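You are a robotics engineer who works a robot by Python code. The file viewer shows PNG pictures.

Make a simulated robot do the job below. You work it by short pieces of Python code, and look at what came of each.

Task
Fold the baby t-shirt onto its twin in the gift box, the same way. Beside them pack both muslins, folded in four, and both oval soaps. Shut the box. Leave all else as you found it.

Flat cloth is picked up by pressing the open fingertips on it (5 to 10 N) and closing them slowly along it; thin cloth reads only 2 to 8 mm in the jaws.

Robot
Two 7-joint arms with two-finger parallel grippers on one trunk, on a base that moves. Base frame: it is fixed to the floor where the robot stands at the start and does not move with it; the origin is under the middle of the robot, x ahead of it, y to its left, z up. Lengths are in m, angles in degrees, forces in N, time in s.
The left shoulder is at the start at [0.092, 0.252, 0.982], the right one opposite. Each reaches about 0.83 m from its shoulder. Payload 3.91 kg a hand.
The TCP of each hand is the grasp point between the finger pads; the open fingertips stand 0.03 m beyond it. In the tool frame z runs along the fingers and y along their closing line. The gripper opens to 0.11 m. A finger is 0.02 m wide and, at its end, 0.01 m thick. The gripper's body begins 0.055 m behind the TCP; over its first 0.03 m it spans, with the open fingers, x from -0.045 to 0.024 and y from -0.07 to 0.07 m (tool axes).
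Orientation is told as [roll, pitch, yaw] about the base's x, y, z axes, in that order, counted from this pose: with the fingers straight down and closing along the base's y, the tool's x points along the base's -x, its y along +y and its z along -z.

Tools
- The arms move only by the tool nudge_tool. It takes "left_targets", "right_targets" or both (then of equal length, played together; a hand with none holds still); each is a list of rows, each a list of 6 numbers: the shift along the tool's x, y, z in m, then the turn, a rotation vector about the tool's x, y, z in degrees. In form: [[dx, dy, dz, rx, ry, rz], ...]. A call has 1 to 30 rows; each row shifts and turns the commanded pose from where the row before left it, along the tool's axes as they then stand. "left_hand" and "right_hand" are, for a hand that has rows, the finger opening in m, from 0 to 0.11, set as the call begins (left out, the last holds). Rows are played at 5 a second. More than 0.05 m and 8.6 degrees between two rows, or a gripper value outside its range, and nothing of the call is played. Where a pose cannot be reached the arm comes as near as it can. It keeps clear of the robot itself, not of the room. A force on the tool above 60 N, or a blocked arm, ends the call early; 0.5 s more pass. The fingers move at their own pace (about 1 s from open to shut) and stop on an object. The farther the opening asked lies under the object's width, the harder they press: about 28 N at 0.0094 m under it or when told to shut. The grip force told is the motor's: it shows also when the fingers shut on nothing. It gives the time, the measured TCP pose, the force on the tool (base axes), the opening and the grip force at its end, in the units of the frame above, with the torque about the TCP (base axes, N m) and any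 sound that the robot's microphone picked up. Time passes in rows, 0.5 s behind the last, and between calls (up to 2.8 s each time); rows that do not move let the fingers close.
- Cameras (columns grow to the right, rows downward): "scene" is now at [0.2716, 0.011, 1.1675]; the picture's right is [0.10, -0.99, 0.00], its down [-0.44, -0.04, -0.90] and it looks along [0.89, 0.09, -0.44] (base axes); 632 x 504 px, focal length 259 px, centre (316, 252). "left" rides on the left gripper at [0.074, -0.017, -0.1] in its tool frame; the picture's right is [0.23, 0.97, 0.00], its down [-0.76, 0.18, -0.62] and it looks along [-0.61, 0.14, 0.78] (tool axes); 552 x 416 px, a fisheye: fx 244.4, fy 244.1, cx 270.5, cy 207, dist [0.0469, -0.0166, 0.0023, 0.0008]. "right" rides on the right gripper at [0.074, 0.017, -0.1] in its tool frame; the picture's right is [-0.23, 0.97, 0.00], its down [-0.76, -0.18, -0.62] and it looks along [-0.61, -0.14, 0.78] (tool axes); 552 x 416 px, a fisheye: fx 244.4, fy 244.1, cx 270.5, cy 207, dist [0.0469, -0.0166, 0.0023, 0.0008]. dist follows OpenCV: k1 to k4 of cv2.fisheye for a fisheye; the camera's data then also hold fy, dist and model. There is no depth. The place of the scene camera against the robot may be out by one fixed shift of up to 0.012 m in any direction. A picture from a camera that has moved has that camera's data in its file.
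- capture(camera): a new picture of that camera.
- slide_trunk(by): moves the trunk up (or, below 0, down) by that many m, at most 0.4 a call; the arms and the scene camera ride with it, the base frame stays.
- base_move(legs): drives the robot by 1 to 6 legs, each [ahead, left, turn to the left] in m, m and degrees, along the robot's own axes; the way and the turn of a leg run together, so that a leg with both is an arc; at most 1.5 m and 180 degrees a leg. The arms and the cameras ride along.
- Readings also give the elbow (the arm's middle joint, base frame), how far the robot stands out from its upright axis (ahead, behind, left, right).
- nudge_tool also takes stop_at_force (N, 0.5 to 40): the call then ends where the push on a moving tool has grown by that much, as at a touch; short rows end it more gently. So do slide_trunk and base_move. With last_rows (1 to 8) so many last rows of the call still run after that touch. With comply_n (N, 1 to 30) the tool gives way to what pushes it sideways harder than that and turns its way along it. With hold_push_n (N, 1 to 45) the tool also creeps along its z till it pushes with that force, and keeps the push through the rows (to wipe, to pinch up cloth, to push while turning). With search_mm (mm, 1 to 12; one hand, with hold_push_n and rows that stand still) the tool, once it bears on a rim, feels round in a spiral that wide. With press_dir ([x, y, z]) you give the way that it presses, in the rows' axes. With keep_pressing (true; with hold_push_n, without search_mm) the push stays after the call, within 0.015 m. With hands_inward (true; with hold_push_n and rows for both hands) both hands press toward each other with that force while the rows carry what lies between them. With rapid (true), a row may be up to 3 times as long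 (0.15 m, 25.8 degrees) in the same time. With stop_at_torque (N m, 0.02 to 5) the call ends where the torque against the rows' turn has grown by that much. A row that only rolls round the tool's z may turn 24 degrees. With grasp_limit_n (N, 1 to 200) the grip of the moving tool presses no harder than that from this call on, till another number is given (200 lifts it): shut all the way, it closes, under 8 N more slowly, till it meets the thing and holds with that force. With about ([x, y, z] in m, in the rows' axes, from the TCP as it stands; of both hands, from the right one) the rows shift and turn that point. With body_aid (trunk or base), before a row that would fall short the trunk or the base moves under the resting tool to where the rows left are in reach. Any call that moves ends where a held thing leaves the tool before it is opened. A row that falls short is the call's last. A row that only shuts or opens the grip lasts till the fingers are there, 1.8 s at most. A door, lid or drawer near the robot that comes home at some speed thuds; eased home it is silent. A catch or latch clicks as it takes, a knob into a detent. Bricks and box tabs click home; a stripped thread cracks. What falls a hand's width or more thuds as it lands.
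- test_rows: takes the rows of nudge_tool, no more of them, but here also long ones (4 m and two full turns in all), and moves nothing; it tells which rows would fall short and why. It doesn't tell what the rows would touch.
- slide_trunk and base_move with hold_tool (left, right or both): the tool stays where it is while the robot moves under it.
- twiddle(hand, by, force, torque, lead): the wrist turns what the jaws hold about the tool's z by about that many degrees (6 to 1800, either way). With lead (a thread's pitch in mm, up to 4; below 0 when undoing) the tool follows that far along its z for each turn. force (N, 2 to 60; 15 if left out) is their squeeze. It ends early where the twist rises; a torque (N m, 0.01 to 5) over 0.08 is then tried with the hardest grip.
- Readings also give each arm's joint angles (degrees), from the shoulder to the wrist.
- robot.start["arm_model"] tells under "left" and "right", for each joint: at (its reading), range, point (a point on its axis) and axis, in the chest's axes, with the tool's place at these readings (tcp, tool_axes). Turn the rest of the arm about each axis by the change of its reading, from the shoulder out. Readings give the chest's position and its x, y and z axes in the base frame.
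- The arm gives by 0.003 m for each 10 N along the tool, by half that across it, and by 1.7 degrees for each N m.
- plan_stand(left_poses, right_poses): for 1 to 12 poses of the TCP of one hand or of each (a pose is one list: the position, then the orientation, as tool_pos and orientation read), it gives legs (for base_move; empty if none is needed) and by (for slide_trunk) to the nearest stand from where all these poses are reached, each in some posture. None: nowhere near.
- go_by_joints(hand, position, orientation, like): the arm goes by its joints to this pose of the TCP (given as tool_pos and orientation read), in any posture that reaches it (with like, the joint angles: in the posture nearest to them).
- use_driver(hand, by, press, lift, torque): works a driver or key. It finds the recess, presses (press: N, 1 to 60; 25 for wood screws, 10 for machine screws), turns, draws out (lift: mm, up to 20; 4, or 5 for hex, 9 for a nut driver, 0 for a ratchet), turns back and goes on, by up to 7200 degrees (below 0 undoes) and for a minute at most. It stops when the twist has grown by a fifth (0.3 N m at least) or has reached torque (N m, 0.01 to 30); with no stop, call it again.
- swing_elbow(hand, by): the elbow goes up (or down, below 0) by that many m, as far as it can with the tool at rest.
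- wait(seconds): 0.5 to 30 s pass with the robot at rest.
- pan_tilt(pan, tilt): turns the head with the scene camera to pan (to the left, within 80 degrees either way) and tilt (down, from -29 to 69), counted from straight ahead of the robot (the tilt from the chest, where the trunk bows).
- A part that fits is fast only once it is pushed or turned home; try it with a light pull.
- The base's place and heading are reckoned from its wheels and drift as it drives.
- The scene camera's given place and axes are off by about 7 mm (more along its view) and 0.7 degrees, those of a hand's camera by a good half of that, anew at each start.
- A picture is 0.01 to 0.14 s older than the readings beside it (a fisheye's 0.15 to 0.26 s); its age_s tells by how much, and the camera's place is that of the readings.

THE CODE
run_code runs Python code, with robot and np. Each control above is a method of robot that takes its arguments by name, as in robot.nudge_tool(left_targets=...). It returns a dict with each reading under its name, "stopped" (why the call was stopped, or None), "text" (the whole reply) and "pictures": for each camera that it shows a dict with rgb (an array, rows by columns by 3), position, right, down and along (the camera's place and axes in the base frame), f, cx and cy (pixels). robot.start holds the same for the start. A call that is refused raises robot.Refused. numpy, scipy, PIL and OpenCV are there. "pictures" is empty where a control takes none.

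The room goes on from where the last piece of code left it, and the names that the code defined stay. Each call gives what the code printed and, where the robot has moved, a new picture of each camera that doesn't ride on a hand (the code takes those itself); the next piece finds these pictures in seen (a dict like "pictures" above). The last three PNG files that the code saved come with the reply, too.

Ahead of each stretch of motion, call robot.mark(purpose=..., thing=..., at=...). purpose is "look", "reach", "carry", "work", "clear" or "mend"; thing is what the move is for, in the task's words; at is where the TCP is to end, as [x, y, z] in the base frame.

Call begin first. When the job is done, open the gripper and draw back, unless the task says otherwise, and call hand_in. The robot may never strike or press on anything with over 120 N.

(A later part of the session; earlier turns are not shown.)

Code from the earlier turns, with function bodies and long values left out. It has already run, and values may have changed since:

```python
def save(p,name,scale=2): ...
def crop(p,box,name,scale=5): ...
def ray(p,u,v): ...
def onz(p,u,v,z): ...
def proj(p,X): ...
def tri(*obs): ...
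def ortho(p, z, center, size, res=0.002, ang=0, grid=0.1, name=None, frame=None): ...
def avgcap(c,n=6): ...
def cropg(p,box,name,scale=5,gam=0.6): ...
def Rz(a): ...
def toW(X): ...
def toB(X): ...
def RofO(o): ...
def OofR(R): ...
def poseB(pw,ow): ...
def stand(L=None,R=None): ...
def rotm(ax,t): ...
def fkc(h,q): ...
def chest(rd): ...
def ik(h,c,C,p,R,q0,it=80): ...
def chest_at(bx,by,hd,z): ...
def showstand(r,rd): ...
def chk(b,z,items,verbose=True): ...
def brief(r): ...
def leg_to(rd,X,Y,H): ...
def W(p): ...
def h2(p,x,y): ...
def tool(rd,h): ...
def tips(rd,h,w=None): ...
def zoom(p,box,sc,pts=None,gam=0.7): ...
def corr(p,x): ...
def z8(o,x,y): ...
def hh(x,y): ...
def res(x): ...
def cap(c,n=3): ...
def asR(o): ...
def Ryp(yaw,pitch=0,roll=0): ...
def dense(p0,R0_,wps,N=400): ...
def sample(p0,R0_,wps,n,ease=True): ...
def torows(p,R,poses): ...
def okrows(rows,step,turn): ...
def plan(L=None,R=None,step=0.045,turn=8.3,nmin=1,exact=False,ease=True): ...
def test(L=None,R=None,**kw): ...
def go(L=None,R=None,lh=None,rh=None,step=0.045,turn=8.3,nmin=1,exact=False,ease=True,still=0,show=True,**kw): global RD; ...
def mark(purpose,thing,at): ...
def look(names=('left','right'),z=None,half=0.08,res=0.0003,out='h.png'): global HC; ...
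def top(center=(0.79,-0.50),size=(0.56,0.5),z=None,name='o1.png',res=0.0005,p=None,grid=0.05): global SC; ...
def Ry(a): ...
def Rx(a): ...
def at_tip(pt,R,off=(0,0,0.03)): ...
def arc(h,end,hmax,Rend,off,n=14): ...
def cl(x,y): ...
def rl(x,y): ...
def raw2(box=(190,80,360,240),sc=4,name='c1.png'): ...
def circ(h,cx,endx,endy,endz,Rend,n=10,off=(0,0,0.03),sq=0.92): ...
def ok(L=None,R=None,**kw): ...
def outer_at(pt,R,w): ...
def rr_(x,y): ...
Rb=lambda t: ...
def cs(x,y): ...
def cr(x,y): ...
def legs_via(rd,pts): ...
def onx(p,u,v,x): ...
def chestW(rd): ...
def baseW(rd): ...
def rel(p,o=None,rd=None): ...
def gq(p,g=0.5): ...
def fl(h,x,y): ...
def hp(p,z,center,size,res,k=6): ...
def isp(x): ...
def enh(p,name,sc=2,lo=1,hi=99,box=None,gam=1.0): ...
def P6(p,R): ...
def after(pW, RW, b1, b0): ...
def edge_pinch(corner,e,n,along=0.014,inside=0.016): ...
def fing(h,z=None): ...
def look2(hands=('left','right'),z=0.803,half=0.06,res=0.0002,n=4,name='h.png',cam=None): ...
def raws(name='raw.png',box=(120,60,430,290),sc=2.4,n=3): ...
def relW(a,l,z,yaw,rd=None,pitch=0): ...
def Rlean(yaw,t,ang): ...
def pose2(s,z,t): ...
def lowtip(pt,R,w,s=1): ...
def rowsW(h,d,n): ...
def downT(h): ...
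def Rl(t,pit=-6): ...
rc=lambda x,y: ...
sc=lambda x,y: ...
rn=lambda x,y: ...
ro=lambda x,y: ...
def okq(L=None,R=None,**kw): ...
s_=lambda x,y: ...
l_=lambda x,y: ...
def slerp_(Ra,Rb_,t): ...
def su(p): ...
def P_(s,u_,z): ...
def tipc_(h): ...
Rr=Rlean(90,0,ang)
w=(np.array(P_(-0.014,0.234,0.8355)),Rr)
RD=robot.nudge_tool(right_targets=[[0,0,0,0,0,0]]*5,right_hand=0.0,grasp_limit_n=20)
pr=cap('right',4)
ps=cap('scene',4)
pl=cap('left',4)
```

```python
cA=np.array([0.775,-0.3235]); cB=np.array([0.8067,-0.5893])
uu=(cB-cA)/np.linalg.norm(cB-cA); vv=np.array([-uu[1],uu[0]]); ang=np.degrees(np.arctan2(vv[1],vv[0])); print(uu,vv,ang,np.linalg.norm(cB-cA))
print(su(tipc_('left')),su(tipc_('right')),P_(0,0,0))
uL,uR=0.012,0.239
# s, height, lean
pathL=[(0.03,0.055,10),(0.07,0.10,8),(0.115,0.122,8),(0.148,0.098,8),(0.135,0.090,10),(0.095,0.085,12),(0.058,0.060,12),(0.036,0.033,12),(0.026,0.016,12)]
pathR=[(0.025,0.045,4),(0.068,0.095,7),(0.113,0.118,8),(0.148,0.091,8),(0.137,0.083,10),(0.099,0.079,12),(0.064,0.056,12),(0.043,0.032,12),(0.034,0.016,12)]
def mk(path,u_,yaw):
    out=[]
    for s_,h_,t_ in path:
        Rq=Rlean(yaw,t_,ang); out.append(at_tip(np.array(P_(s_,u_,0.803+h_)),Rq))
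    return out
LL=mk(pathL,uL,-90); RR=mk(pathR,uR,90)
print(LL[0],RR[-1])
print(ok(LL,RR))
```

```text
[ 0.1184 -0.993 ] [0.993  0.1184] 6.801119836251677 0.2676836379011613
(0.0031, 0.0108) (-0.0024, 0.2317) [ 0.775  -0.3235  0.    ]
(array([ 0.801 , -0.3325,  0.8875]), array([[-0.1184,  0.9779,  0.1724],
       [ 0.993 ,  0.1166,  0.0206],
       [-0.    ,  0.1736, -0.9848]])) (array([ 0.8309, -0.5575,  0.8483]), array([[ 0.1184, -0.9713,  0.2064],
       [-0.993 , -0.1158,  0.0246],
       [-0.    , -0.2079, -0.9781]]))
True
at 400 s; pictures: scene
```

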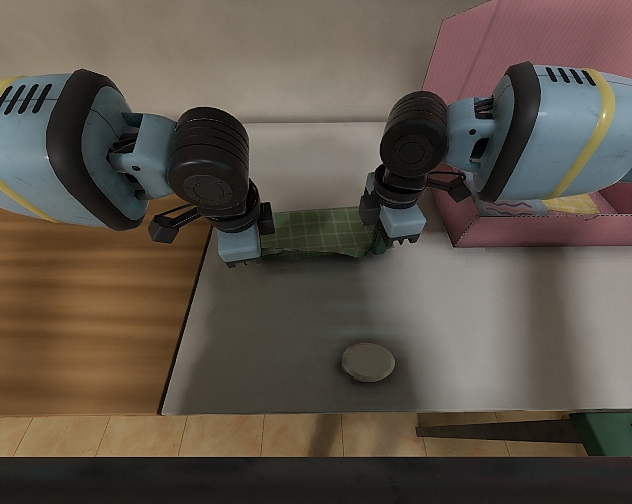

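```python
mark('work','green muslin',RR[6][0])
RD=go(LL[:7],RR[:7],step=0.018)
ps=cap('scene',4); enh(ps,'s.png',sc=5,box=(215,170,440,285),gam=0.7)
look2(('left','right'),z=0.804,half=0.1,res=0.0003)
```

```text
l W[ 0.8275 -0.3295  0.8923] o[ 12.    0.  -83.2] F[-0.1  0.5 -0.1] w 0.0017 f 16.8
r W[ 0.8609 -0.5543  0.8878] o[-12.2  -0.2  96.9] F[-0.3  0.4  0.2] w 0.0017 f 17.4
t 405.4 base W[ 0.2966 -0.4336] -0.8 chest z 1.057 stopped: None
left joints allow a turn about the tool's z of: [160.0, -180.0]
right joints allow a turn about the tool's z of: [200.0, -140.0]
at 405 s; pictures: scene, s.png, h.png
```

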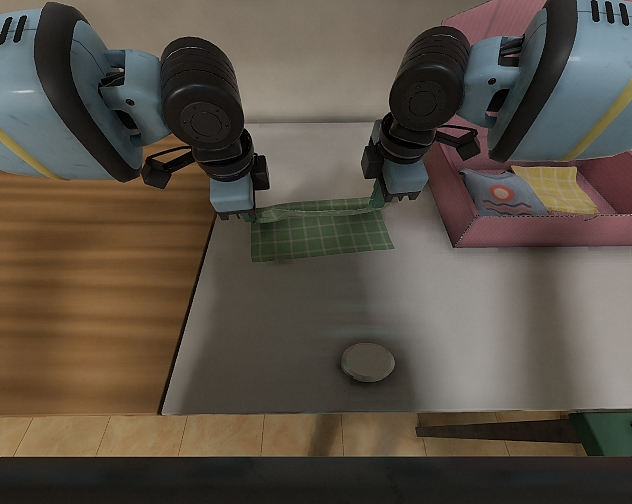

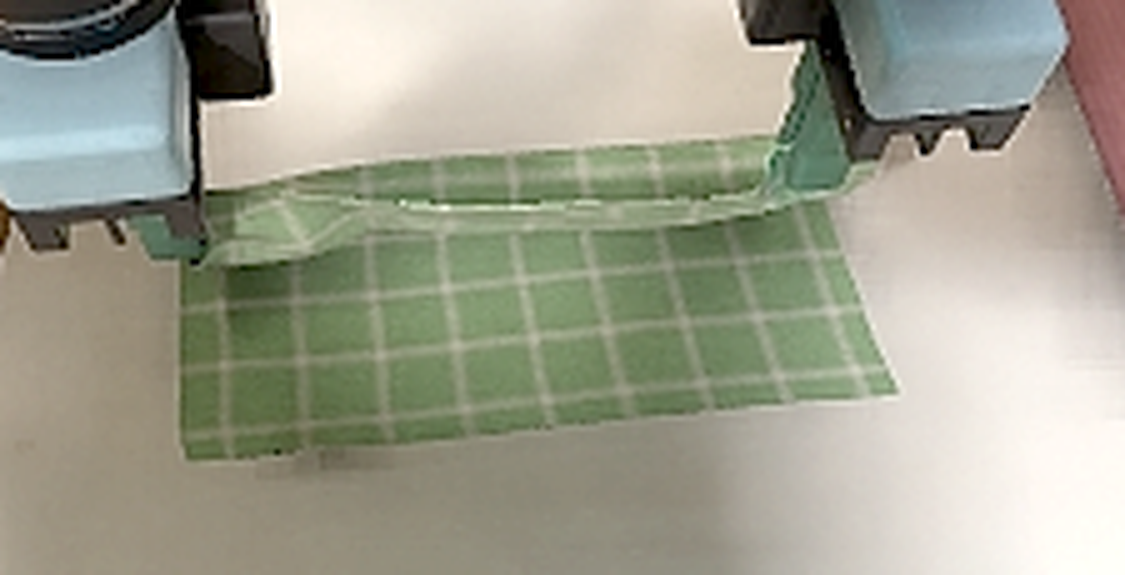

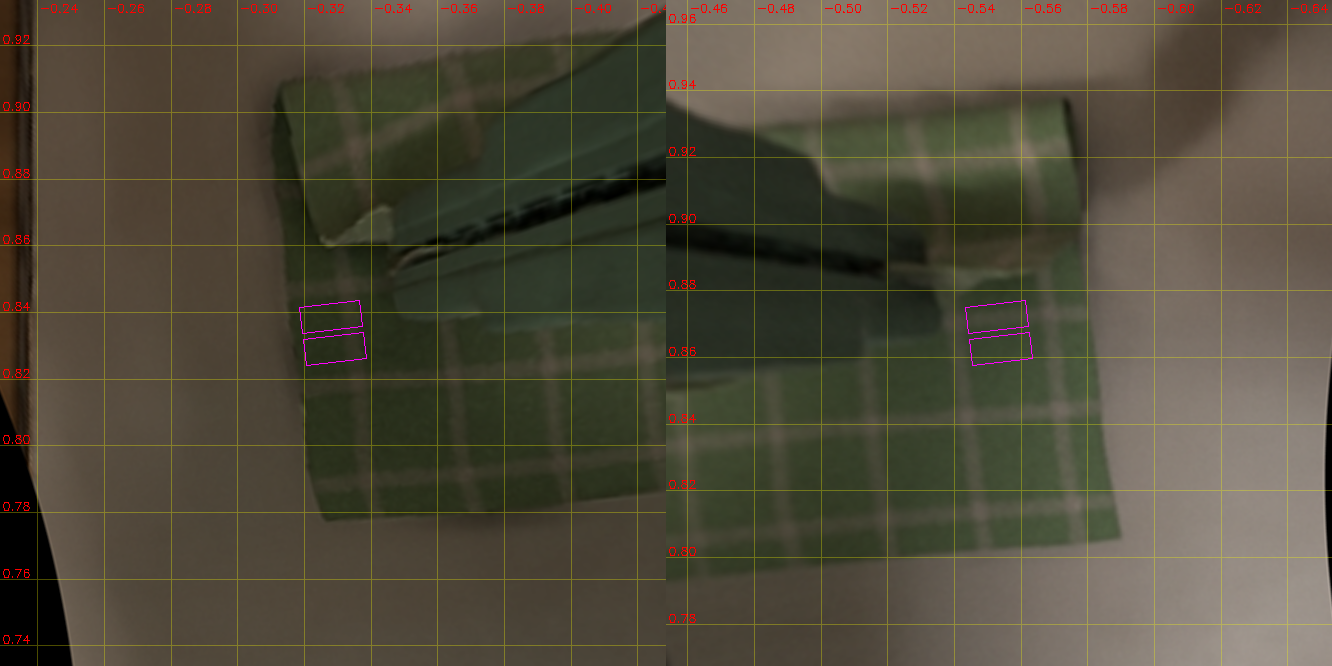

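```python
LL2=mk([(0.037,0.034,12),(0.025,0.013,12)],uL,-90); RR2=mk([(0.043,0.033,12),(0.031,0.013,12)],uR,90)
mark('work','green muslin',RR2[-1][0])
RD=go(LL2,RR2,step=0.014)
ps=cap('scene',4); enh(ps,'s.png',sc=5,box=(215,170,440,285),gam=0.7)
look2(('left','right'),z=0.805,half=0.1,res=0.0003)
raws()
```

```text
l W[ 0.7951 -0.3337  0.8462] o[ 12.1   0.  -83.1] F[ 0.1  0.2 -0.2] w 0.0017 f 17.5
r W[ 0.827  -0.5578  0.8456] o[-12.1   0.3  97. ] F[-0.4  0.   0.1] w 0.0017 f 17.2
t 407.0 base W[ 0.2966 -0.4336] -0.8 chest z 1.057 stopped: None
left joints allow a turn about the tool's z of: [170.0, -170.0]
right joints allow a turn about the tool's z of: [190.0, -150.0]
at 407 s; pictures: scene, s.png, h.png, raw.png
```

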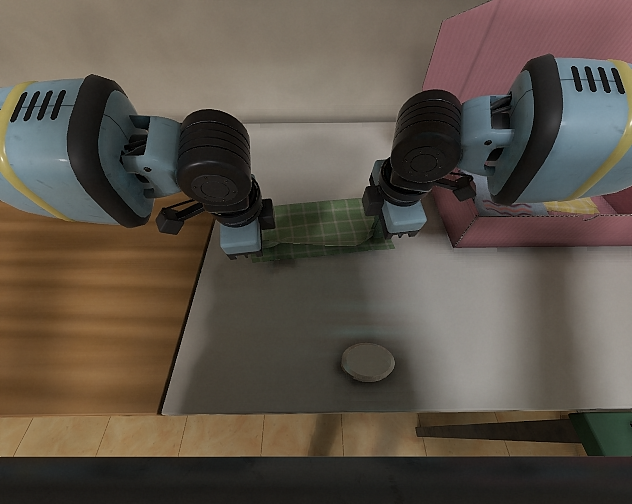

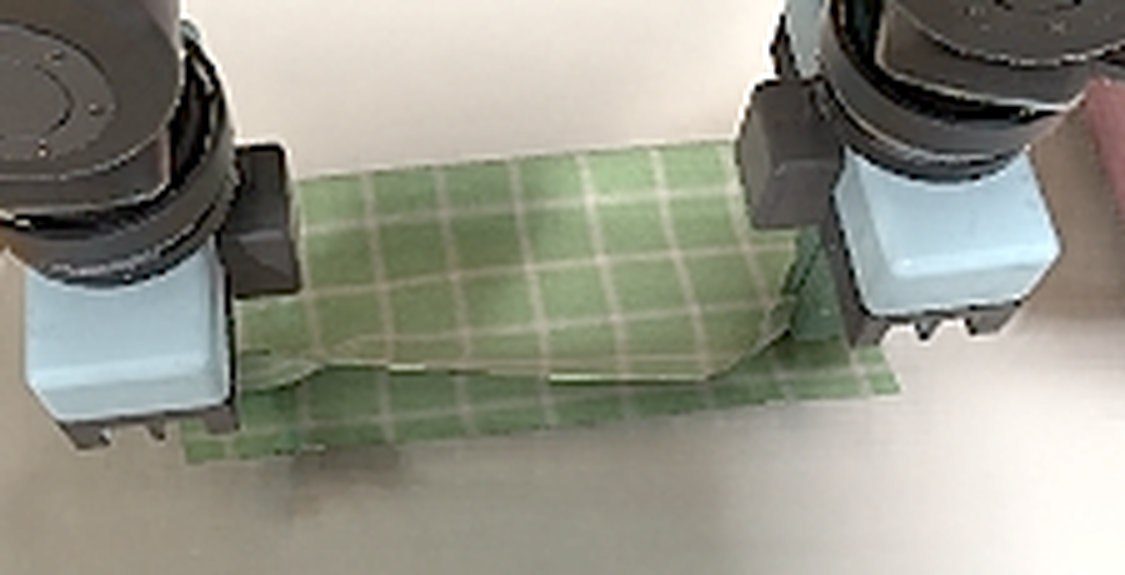

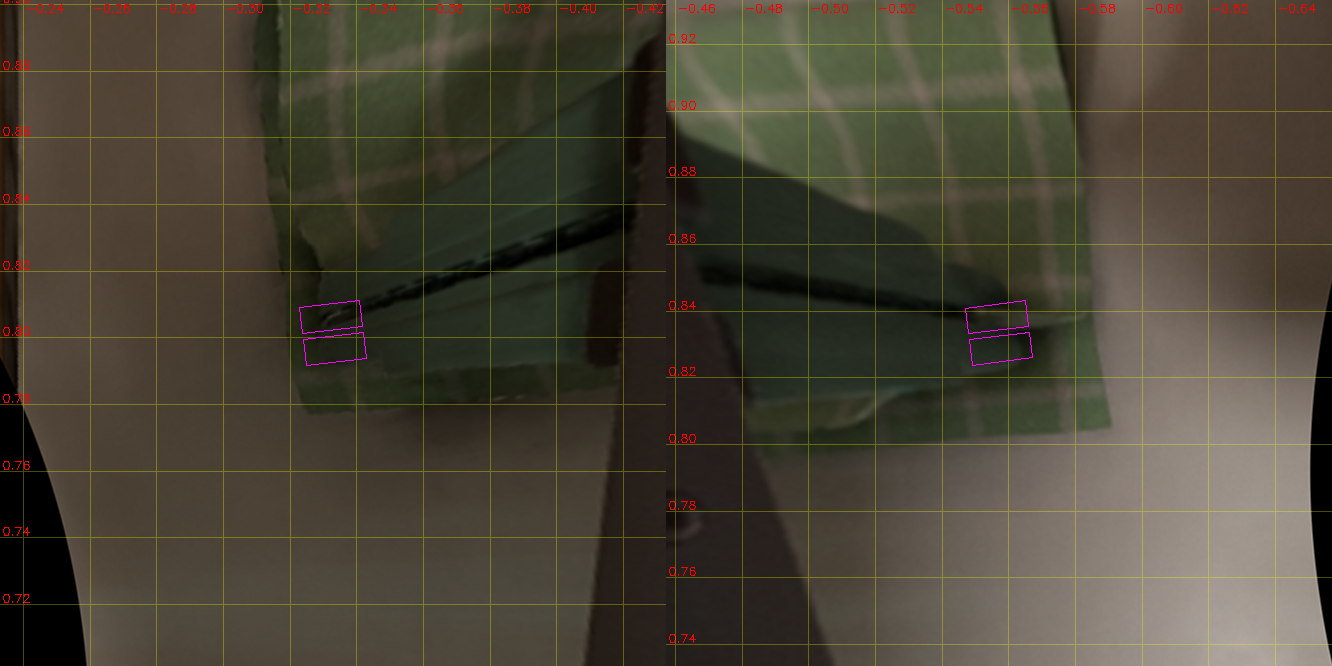

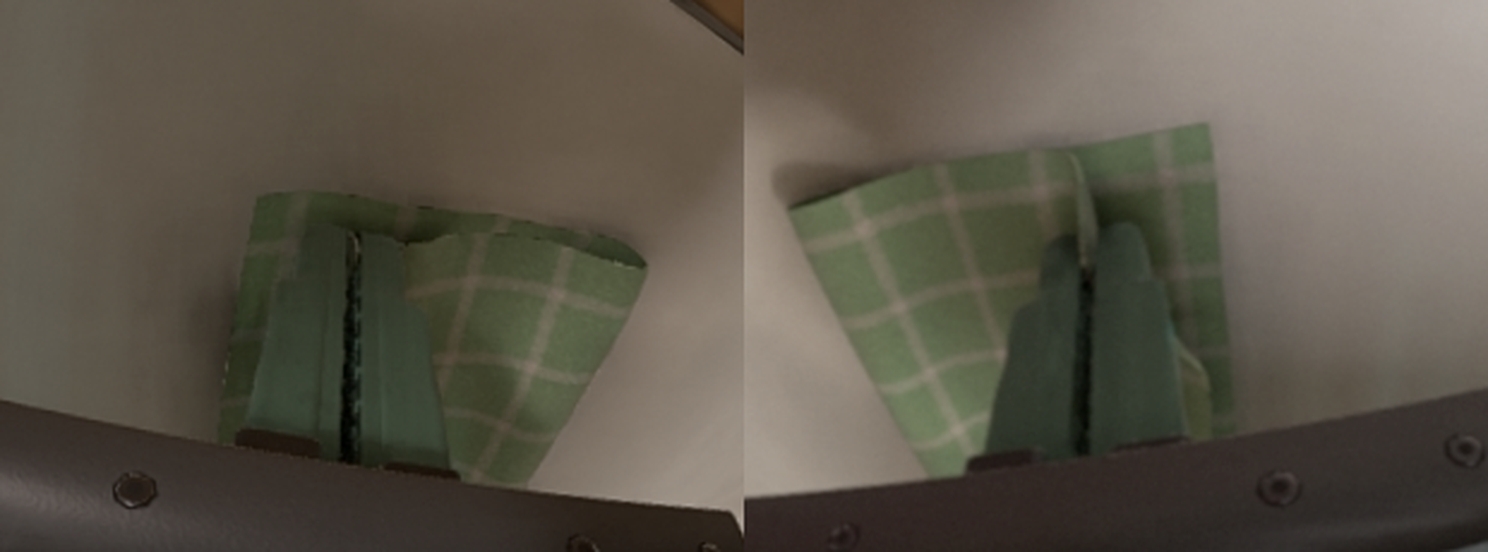

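```python
LL3=mk([(0.023,0.012,12),(0.0,0.011,12),(-0.016,0.014,10),(-0.024,0.035,5),(-0.018,0.06,0)],uL,-90)
RR3=mk([(0.029,0.012,12),(0.003,0.011,12),(-0.016,0.014,10),(-0.024,0.035,5),(-0.018,0.06,0)],uR,90)
print(ok(LL3,RR3))
mark('clear','green muslin',RR3[-1][0])
RD=go(LL3,RR3,lh=0.016,rh=0.016,step=0.012)
ps=cap('scene',4); enh(ps,'s.png',sc=5,box=(215,170,440,285),gam=0.7)
look2(('left','right'),z=0.805,half=0.13,res=0.0004)
```

```text
True
l W[ 0.7594 -0.3369  0.8929] o[ -0.4  -0.2 -83.5] F[0.2 0.1 0.1] w 0.0158 f 0.1
r W[ 0.7858 -0.5623  0.8935] o[-0.1 -0.1 96.7] F[-0.3  0.3 -0.3] w 0.0158 f 0.0
t 410.1 base W[ 0.2966 -0.4336] -0.8 chest z 1.056 stopped: None
left joints allow a turn about the tool's z of: [170.0, -190.0]
right joints allow a turn about the tool's z of: [200.0, -140.0]
at 410 s; pictures: scene, s.png, h.png
```

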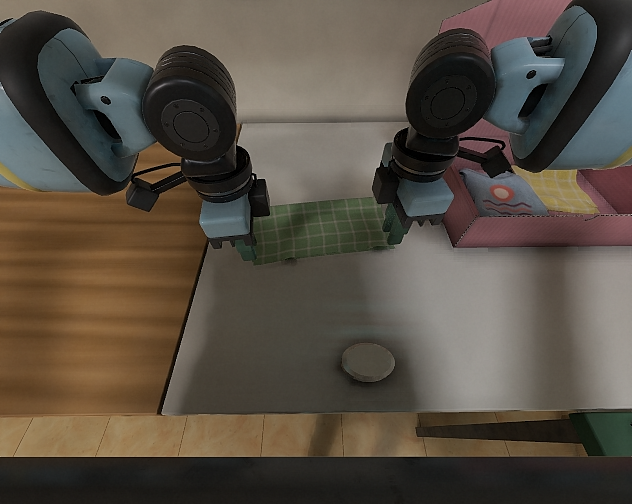

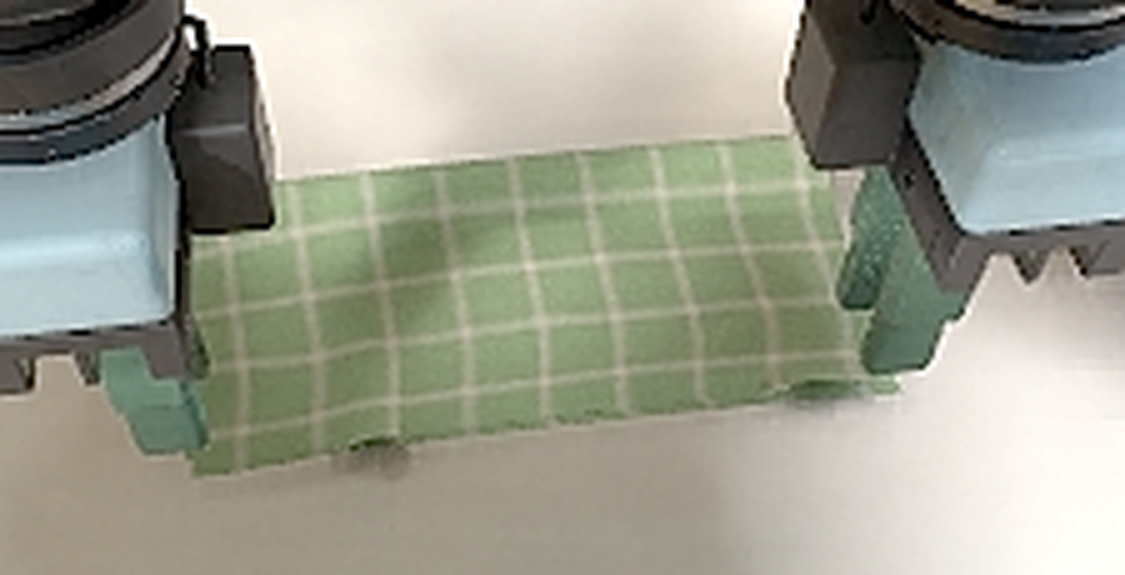

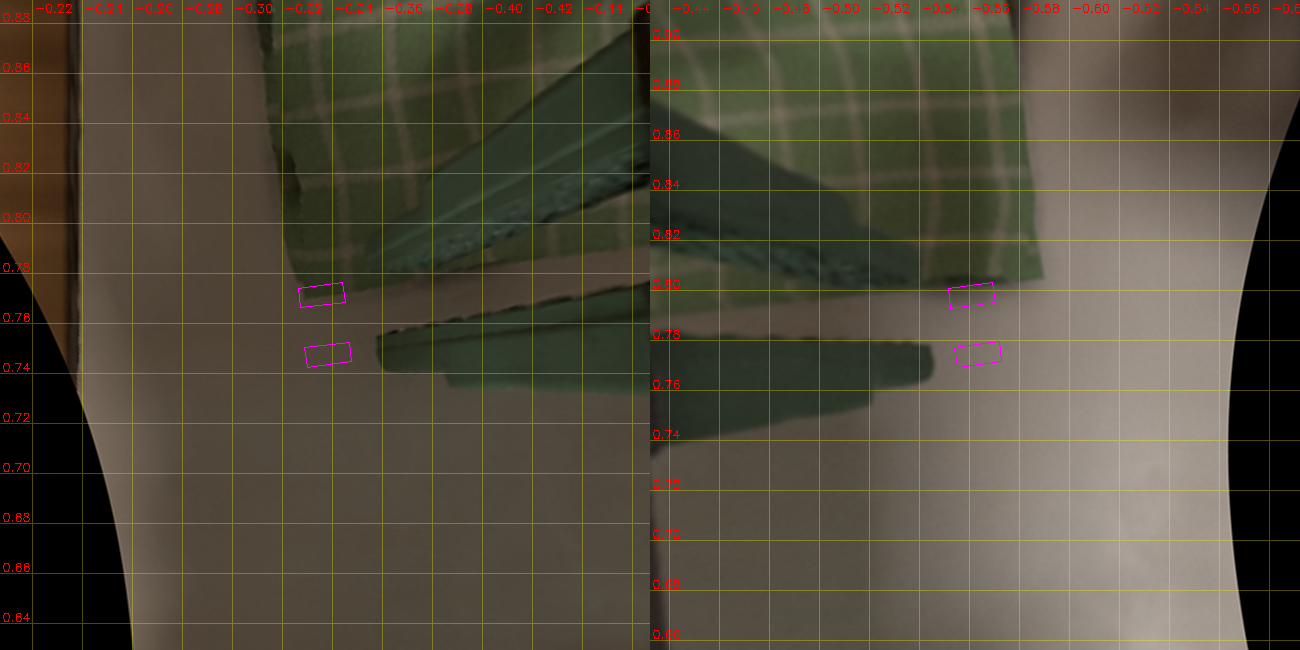

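```python
Rm=Ryp(ang); Rlf=Rlean(-90,0,ang)
print(Rm)
RRa=[(np.array(P_(0.04,0.19,0.90)),Ryp(ang+45)),(np.array(P_(0.068,0.146,0.872)),Rm),(np.array(P_(0.068,0.146,0.846)),Rm)]
LLa=[(np.array(P_(0.03,-0.01,0.89)),Rlf),(np.array(P_(0.07,-0.022,0.865)),Rlf),(np.array(P_(0.07,-0.022,0.842)),Rlf)]
print(ok(LLa,RRa))
print(ok(LLa+[(np.array(P_(0.07,0.022,0.835)),Rlf)],RRa+[(np.array(P_(0.068,0.146,0.835)),Rm)]))
```

```text
[[-0.993  -0.1184  0.    ]
 [-0.1184  0.993   0.    ]
 [ 0.      0.     -1.    ]]
True
True
at 410 s; pictures: scene
```

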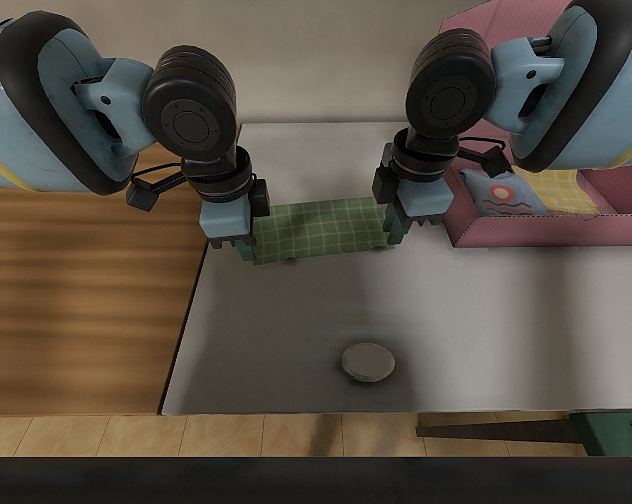

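```python
mark('reach','green muslin',RRa[-1][0])
RD=go(LLa,RRa,lh=0.055,rh=0.076,step=0.03)
look2(('left','right'),z=0.805,half=0.1,res=0.0003)
raws()
```

```text
l W[ 0.8415 -0.2931  0.8418] o[  0.2   0.1 -83. ] F[0. 0. 0.] w 0.0547 f 0.0
r W[ 0.8602 -0.4607  0.8447] o[0.1 0.4 6.8] F[-0.2  0.5 -0.4] w 0.0754 f 0.0
t 413.6 base W[ 0.2966 -0.4336] -0.8 chest z 1.057 stopped: None
left joints allow a turn about the tool's z of: [150.0, -190.0]
right joints allow a turn about the tool's z of: [120.0, -230.0]
at 414 s; pictures: scene, h.png, raw.png
```

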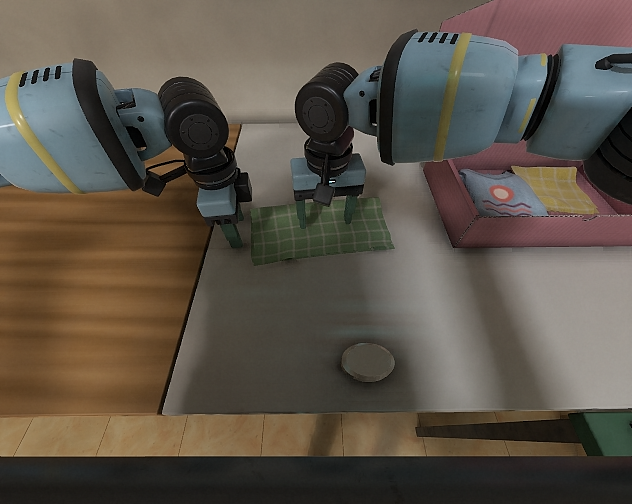

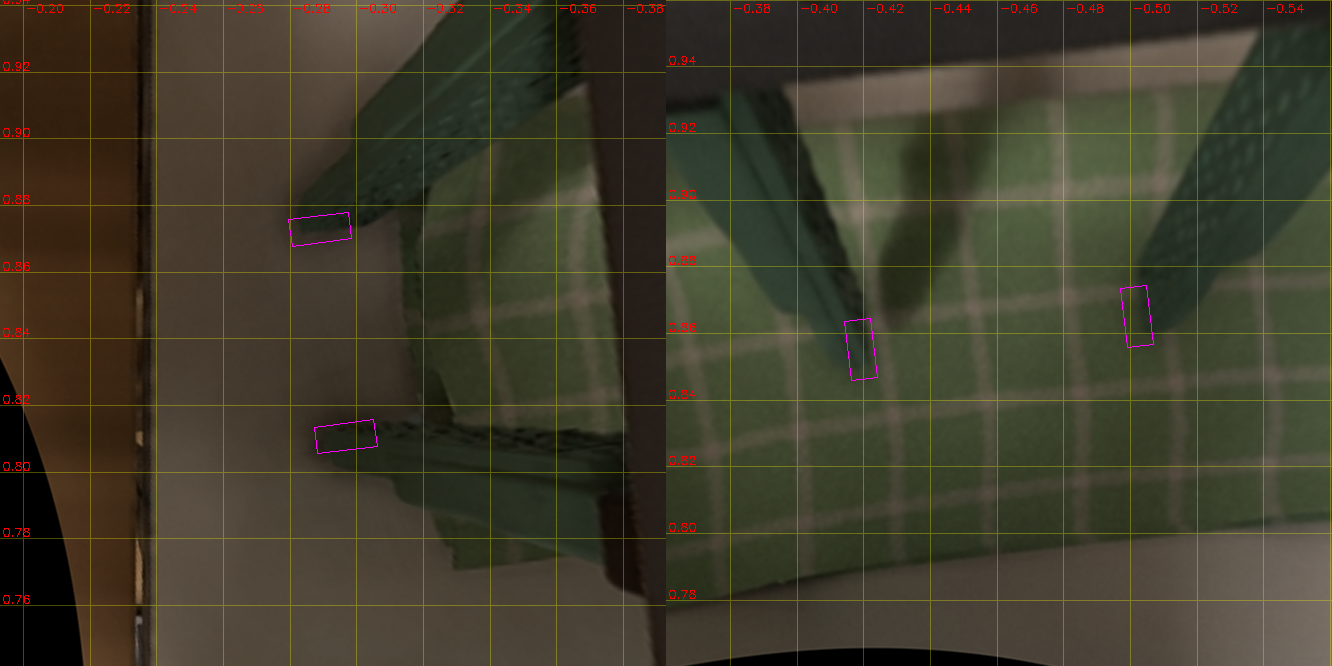

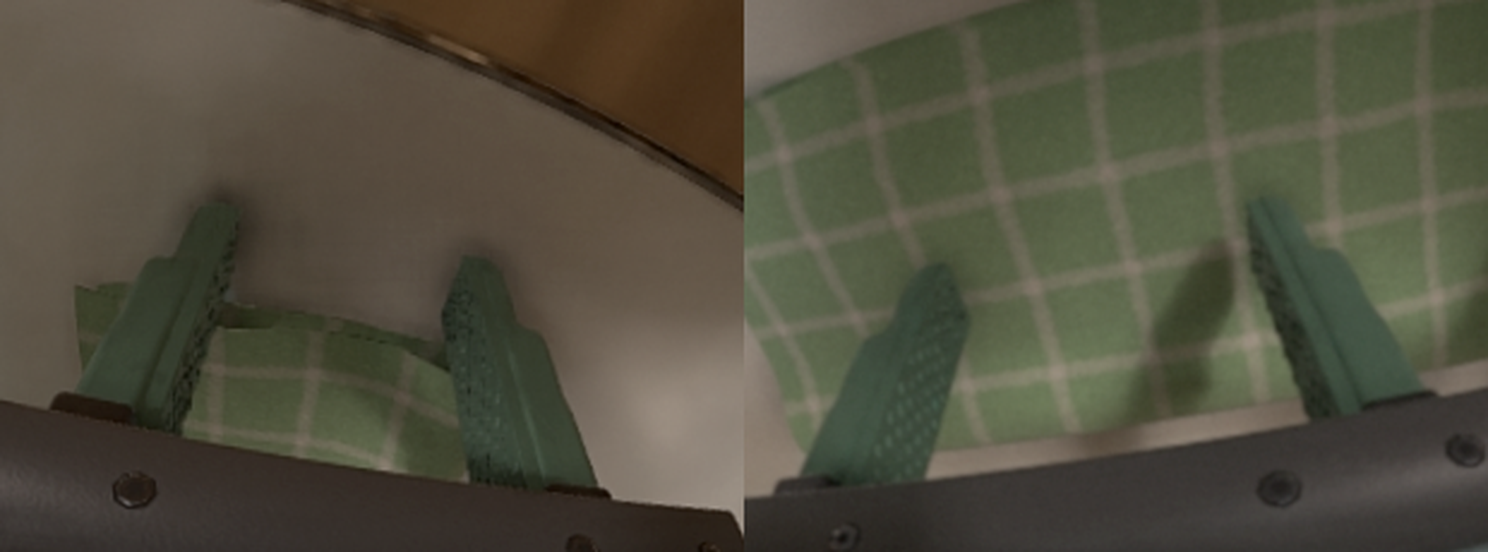

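```python
mark('reach','green muslin',np.array([0.8602,-0.4607,0.834]))
Lr=[[0,0,0.003,0,0,0],[0,0,0.002,0,0,0]]+[[0]*6]*5
Rr_=[[0,0,0.005,0,0,0],[0,0,0.003,0,0,0]]+[[0]*6]*5
RD=robot.nudge_tool(left_targets=Lr,right_targets=Rr_,hold_push_n=4)
brief(RD)
```

```text
l W[ 0.8416 -0.293   0.8338] o[  0.1   0.  -83. ] F[0.1 1.  4.3] w 0.0547 f 0.1
r W[ 0.8603 -0.461   0.8323] o[-0.2  0.2  6.7] F[-0.4  0.2  3.7] w 0.0754 f 0.4
t 415.1 base W[ 0.2966 -0.4336] -0.8 chest z 1.057 stopped: None
left joints allow a turn about the tool's z of: [150.0, -190.0]
right joints allow a turn about the tool's z of: [130.0, -230.0]
at 415 s; pictures: scene
```

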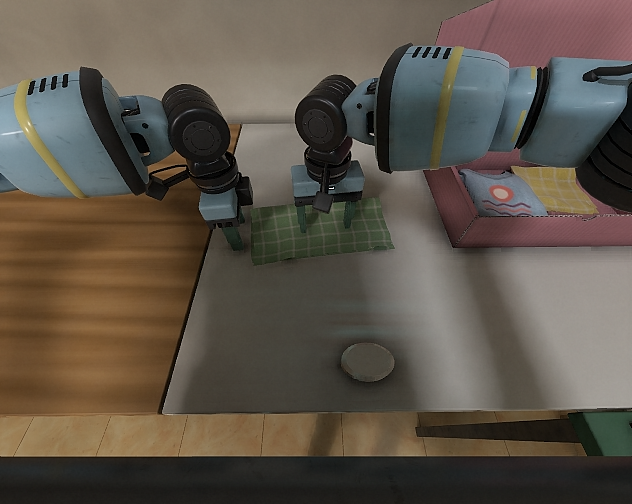

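```python
mark('work','green muslin',np.array([0.861,-0.469,0.833]))
RD=robot.nudge_tool(right_targets=[[0,-0.004,0,0,0,0],[0,-0.004,0,0,0,0],[0]*6],right_hand=0.058,hold_push_n=4)
brief(RD)
pr=cap('right',4); enh(pr,'r.png',sc=2.4,gam=0.8)
ps=cap('scene',4); enh(ps,'s.png',sc=5,box=(215,170,440,285),gam=0.7)
```

```text
l W[ 0.8415 -0.2931  0.8338] o[  0.1   0.  -83. ] F[0.  0.7 4.3] w 0.0547 f 0.1
r W[ 0.861  -0.4684  0.8326] o[-0.2  0.3  6.7] F[-1.2  1.3  3.9] w 0.0583 f 0.1
t 416.0 base W[ 0.2966 -0.4336] -0.8 chest z 1.057 stopped: None
right joints allow a turn about the tool's z of: [130.0, -230.0]
at 416 s; pictures: scene, r.png, s.png
```

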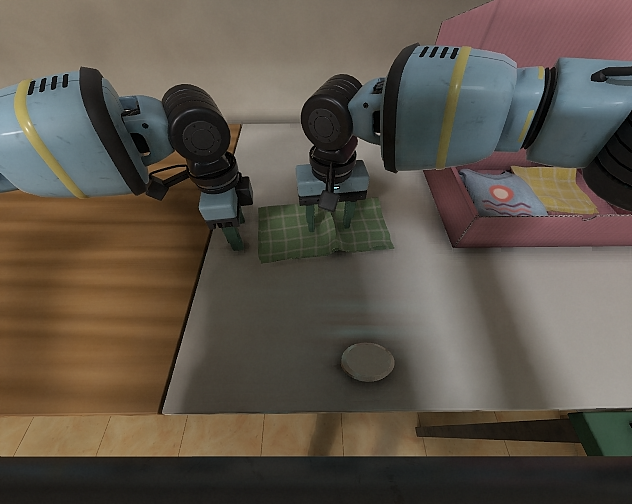

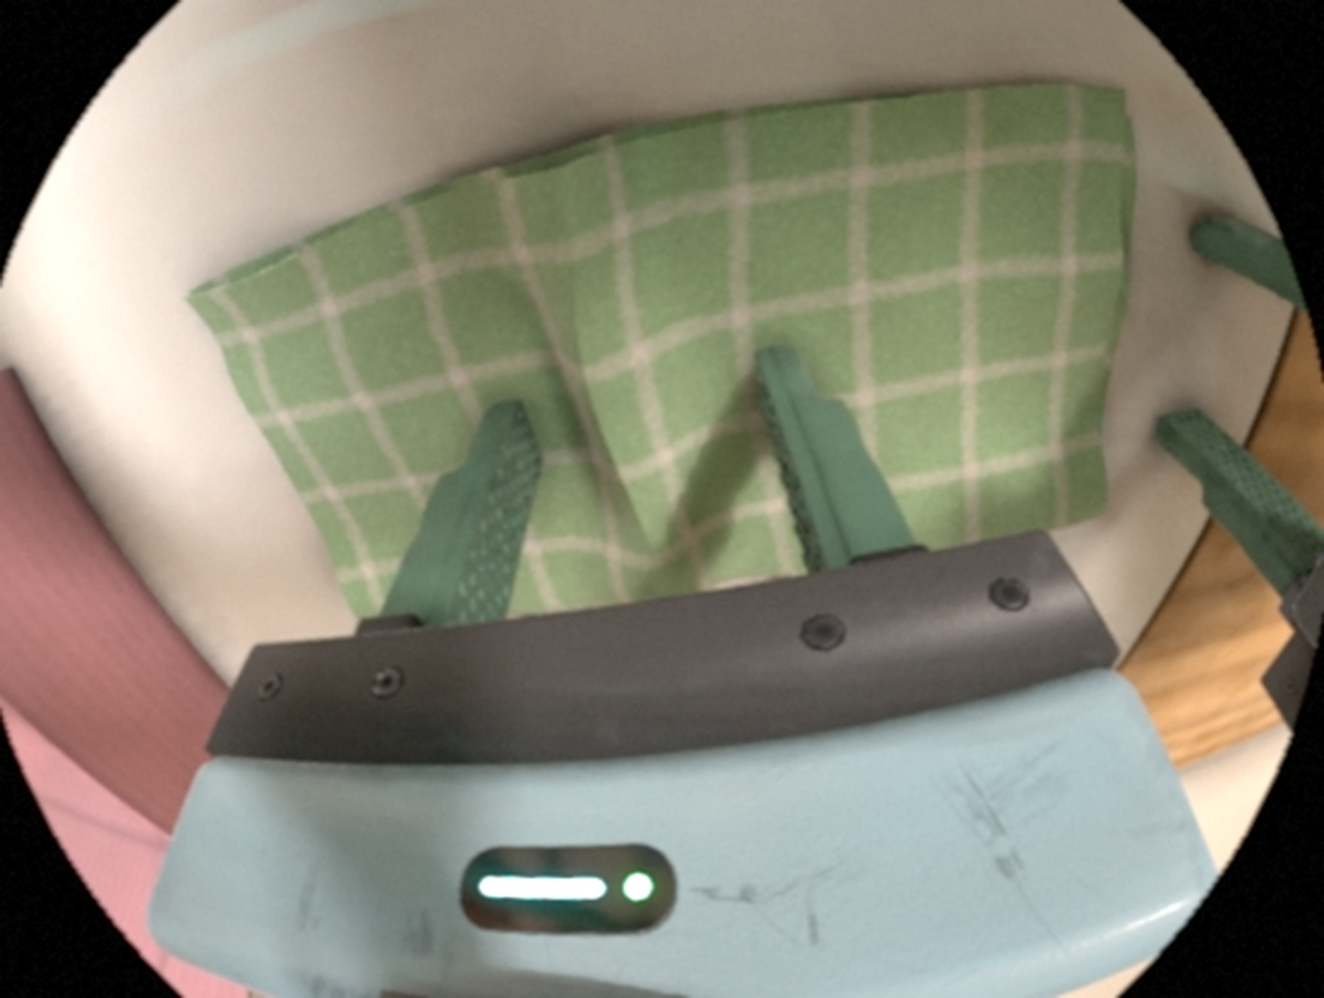

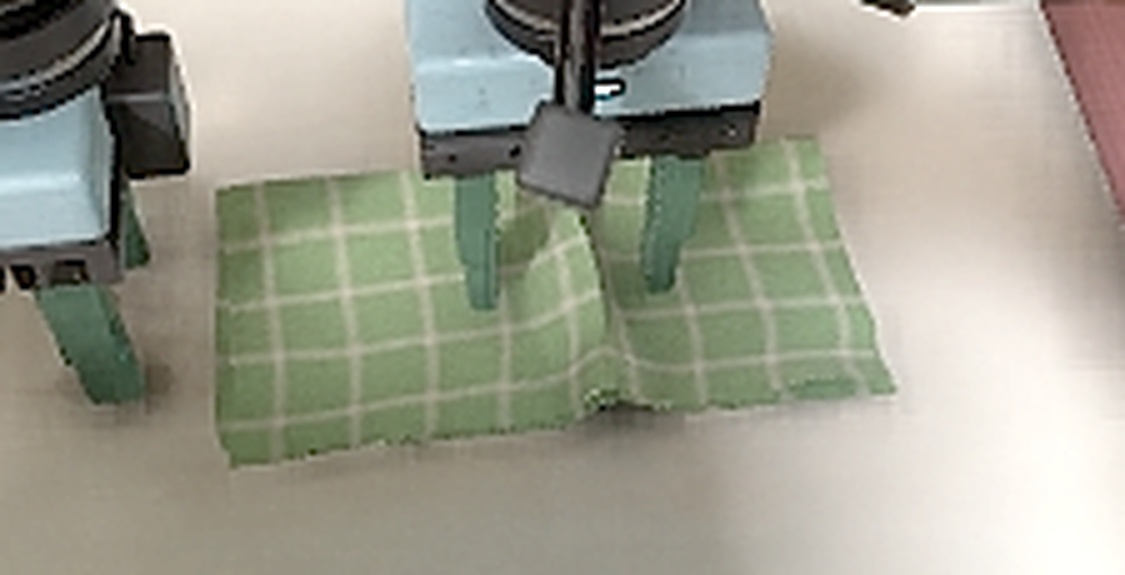

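```python
mark('work','green muslin',np.array([0.861,-0.4684,0.833]))
RD=robot.nudge_tool(right_targets=[[0]*6]*6,right_hand=0.0,hold_push_n=4,grasp_limit_n=25)
brief(RD)
pr=cap('right',4); enh(pr,'r.png',sc=2.4,gam=0.8)
ps=cap('scene',4); enh(ps,'s.png',sc=5,box=(215,170,440,285),gam=0.7)
```

```text
l W[ 0.8415 -0.2931  0.8338] o[  0.1   0.  -83. ] F[0.1 1.1 4.5] w 0.0547 f 0.0
r W[ 0.8613 -0.4685  0.8326] o[-0.2  0.   6.6] F[-0.6 -0.1  3.6] w 0.0027 f 28.1
t 419.0 base W[ 0.2966 -0.4336] -0.8 chest z 1.057 stopped: None
right joints allow a turn about the tool's z of: [130.0, -230.0]
at 419 s; pictures: scene, r.png, s.png
```

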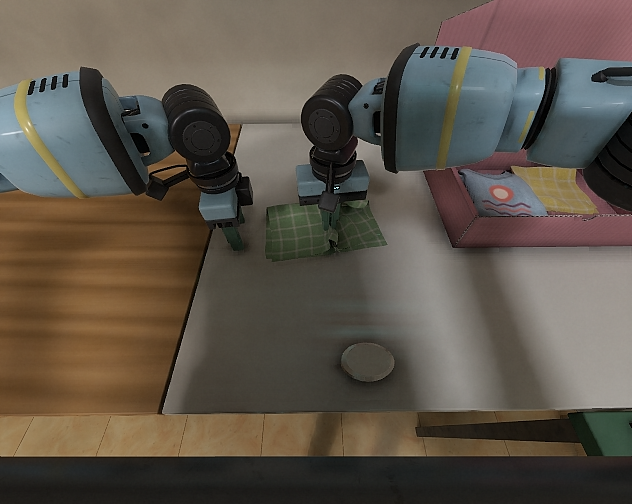

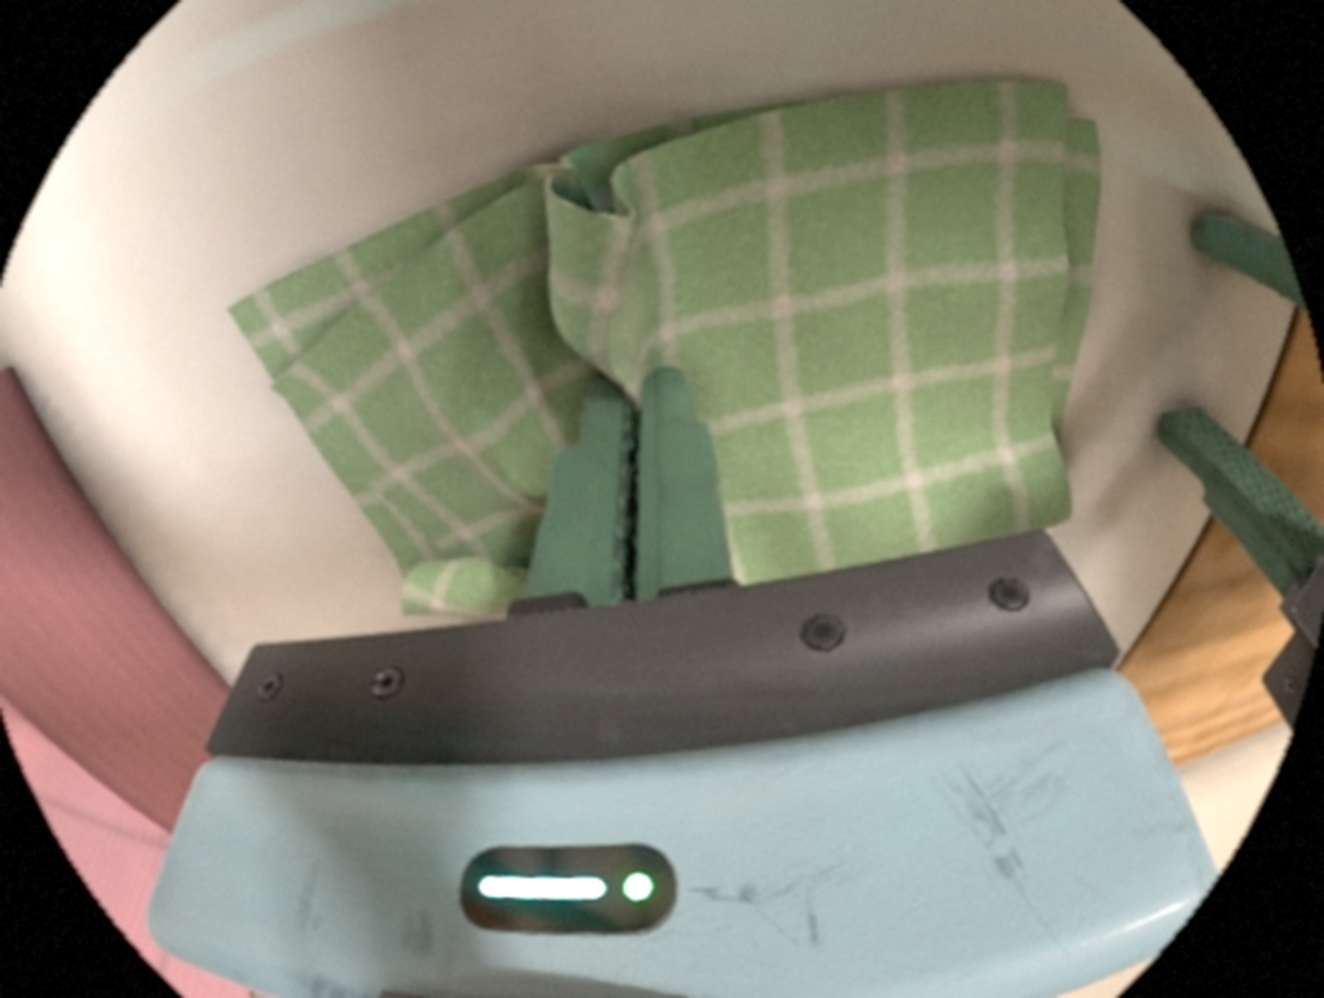

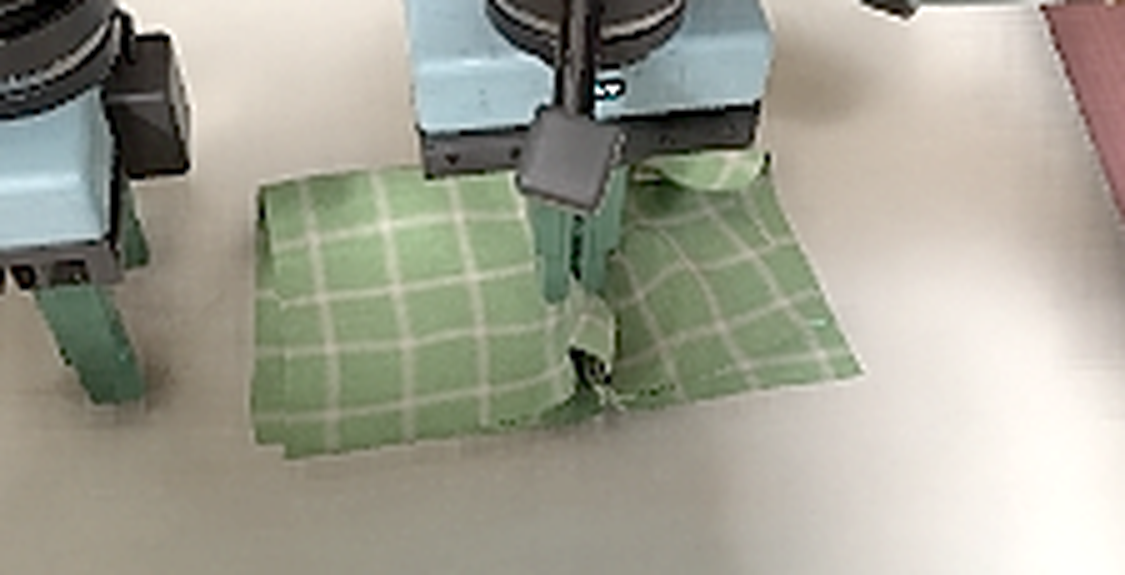

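```python
pR,RR_=tool(RD,'right'); pL,RL_=tool(RD,'left')
RRb=[(pR+np.array([0,0,0.04]),Rm),(pR+np.array([0,0,0.09]),Rm),(pR+np.array([0,0,0.145]),Rm)]
LLb=[(pL+np.array([-0.005,0.01,0.035]),Rlf),(pL+np.array([-0.04,0.04,0.08]),Rlf),(pL+np.array([-0.09,0.06,0.12]),Rlf)]
print(ok(LLb,RRb))
mark('work','green muslin',RRb[-1][0])
RD=go(LLb,RRb,step=0.016)
pr=cap('right',4); enh(pr,'r.png',sc=2.2,gam=0.8)
pl=cap('left',4); enh(pl,'l.png',sc=2.2,gam=0.8)
ps=cap('scene',4); enh(ps,'s.png',sc=5,box=(235,110,430,270),gam=0.7)
```

```text
True
l W[ 0.7508 -0.2333  0.9514] o[  0.3   0.2 -83.2] F[ 0.3 -0.1  0.2] w 0.0547 f 0.1
r W[ 0.8616 -0.4687  0.9751] o[-0.1  0.2  7. ] F[-0.5  0.2 -0.4] w 0.0027 f 28.0
t 422.5 base W[ 0.2966 -0.4336] -0.8 chest z 1.056 stopped: None
left joints allow a turn about the tool's z of: [160.0, -190.0]
right joints allow a turn about the tool's z of: [140.0, -220.0]
at 423 s; pictures: scene, r.png, l.png, s.png
```

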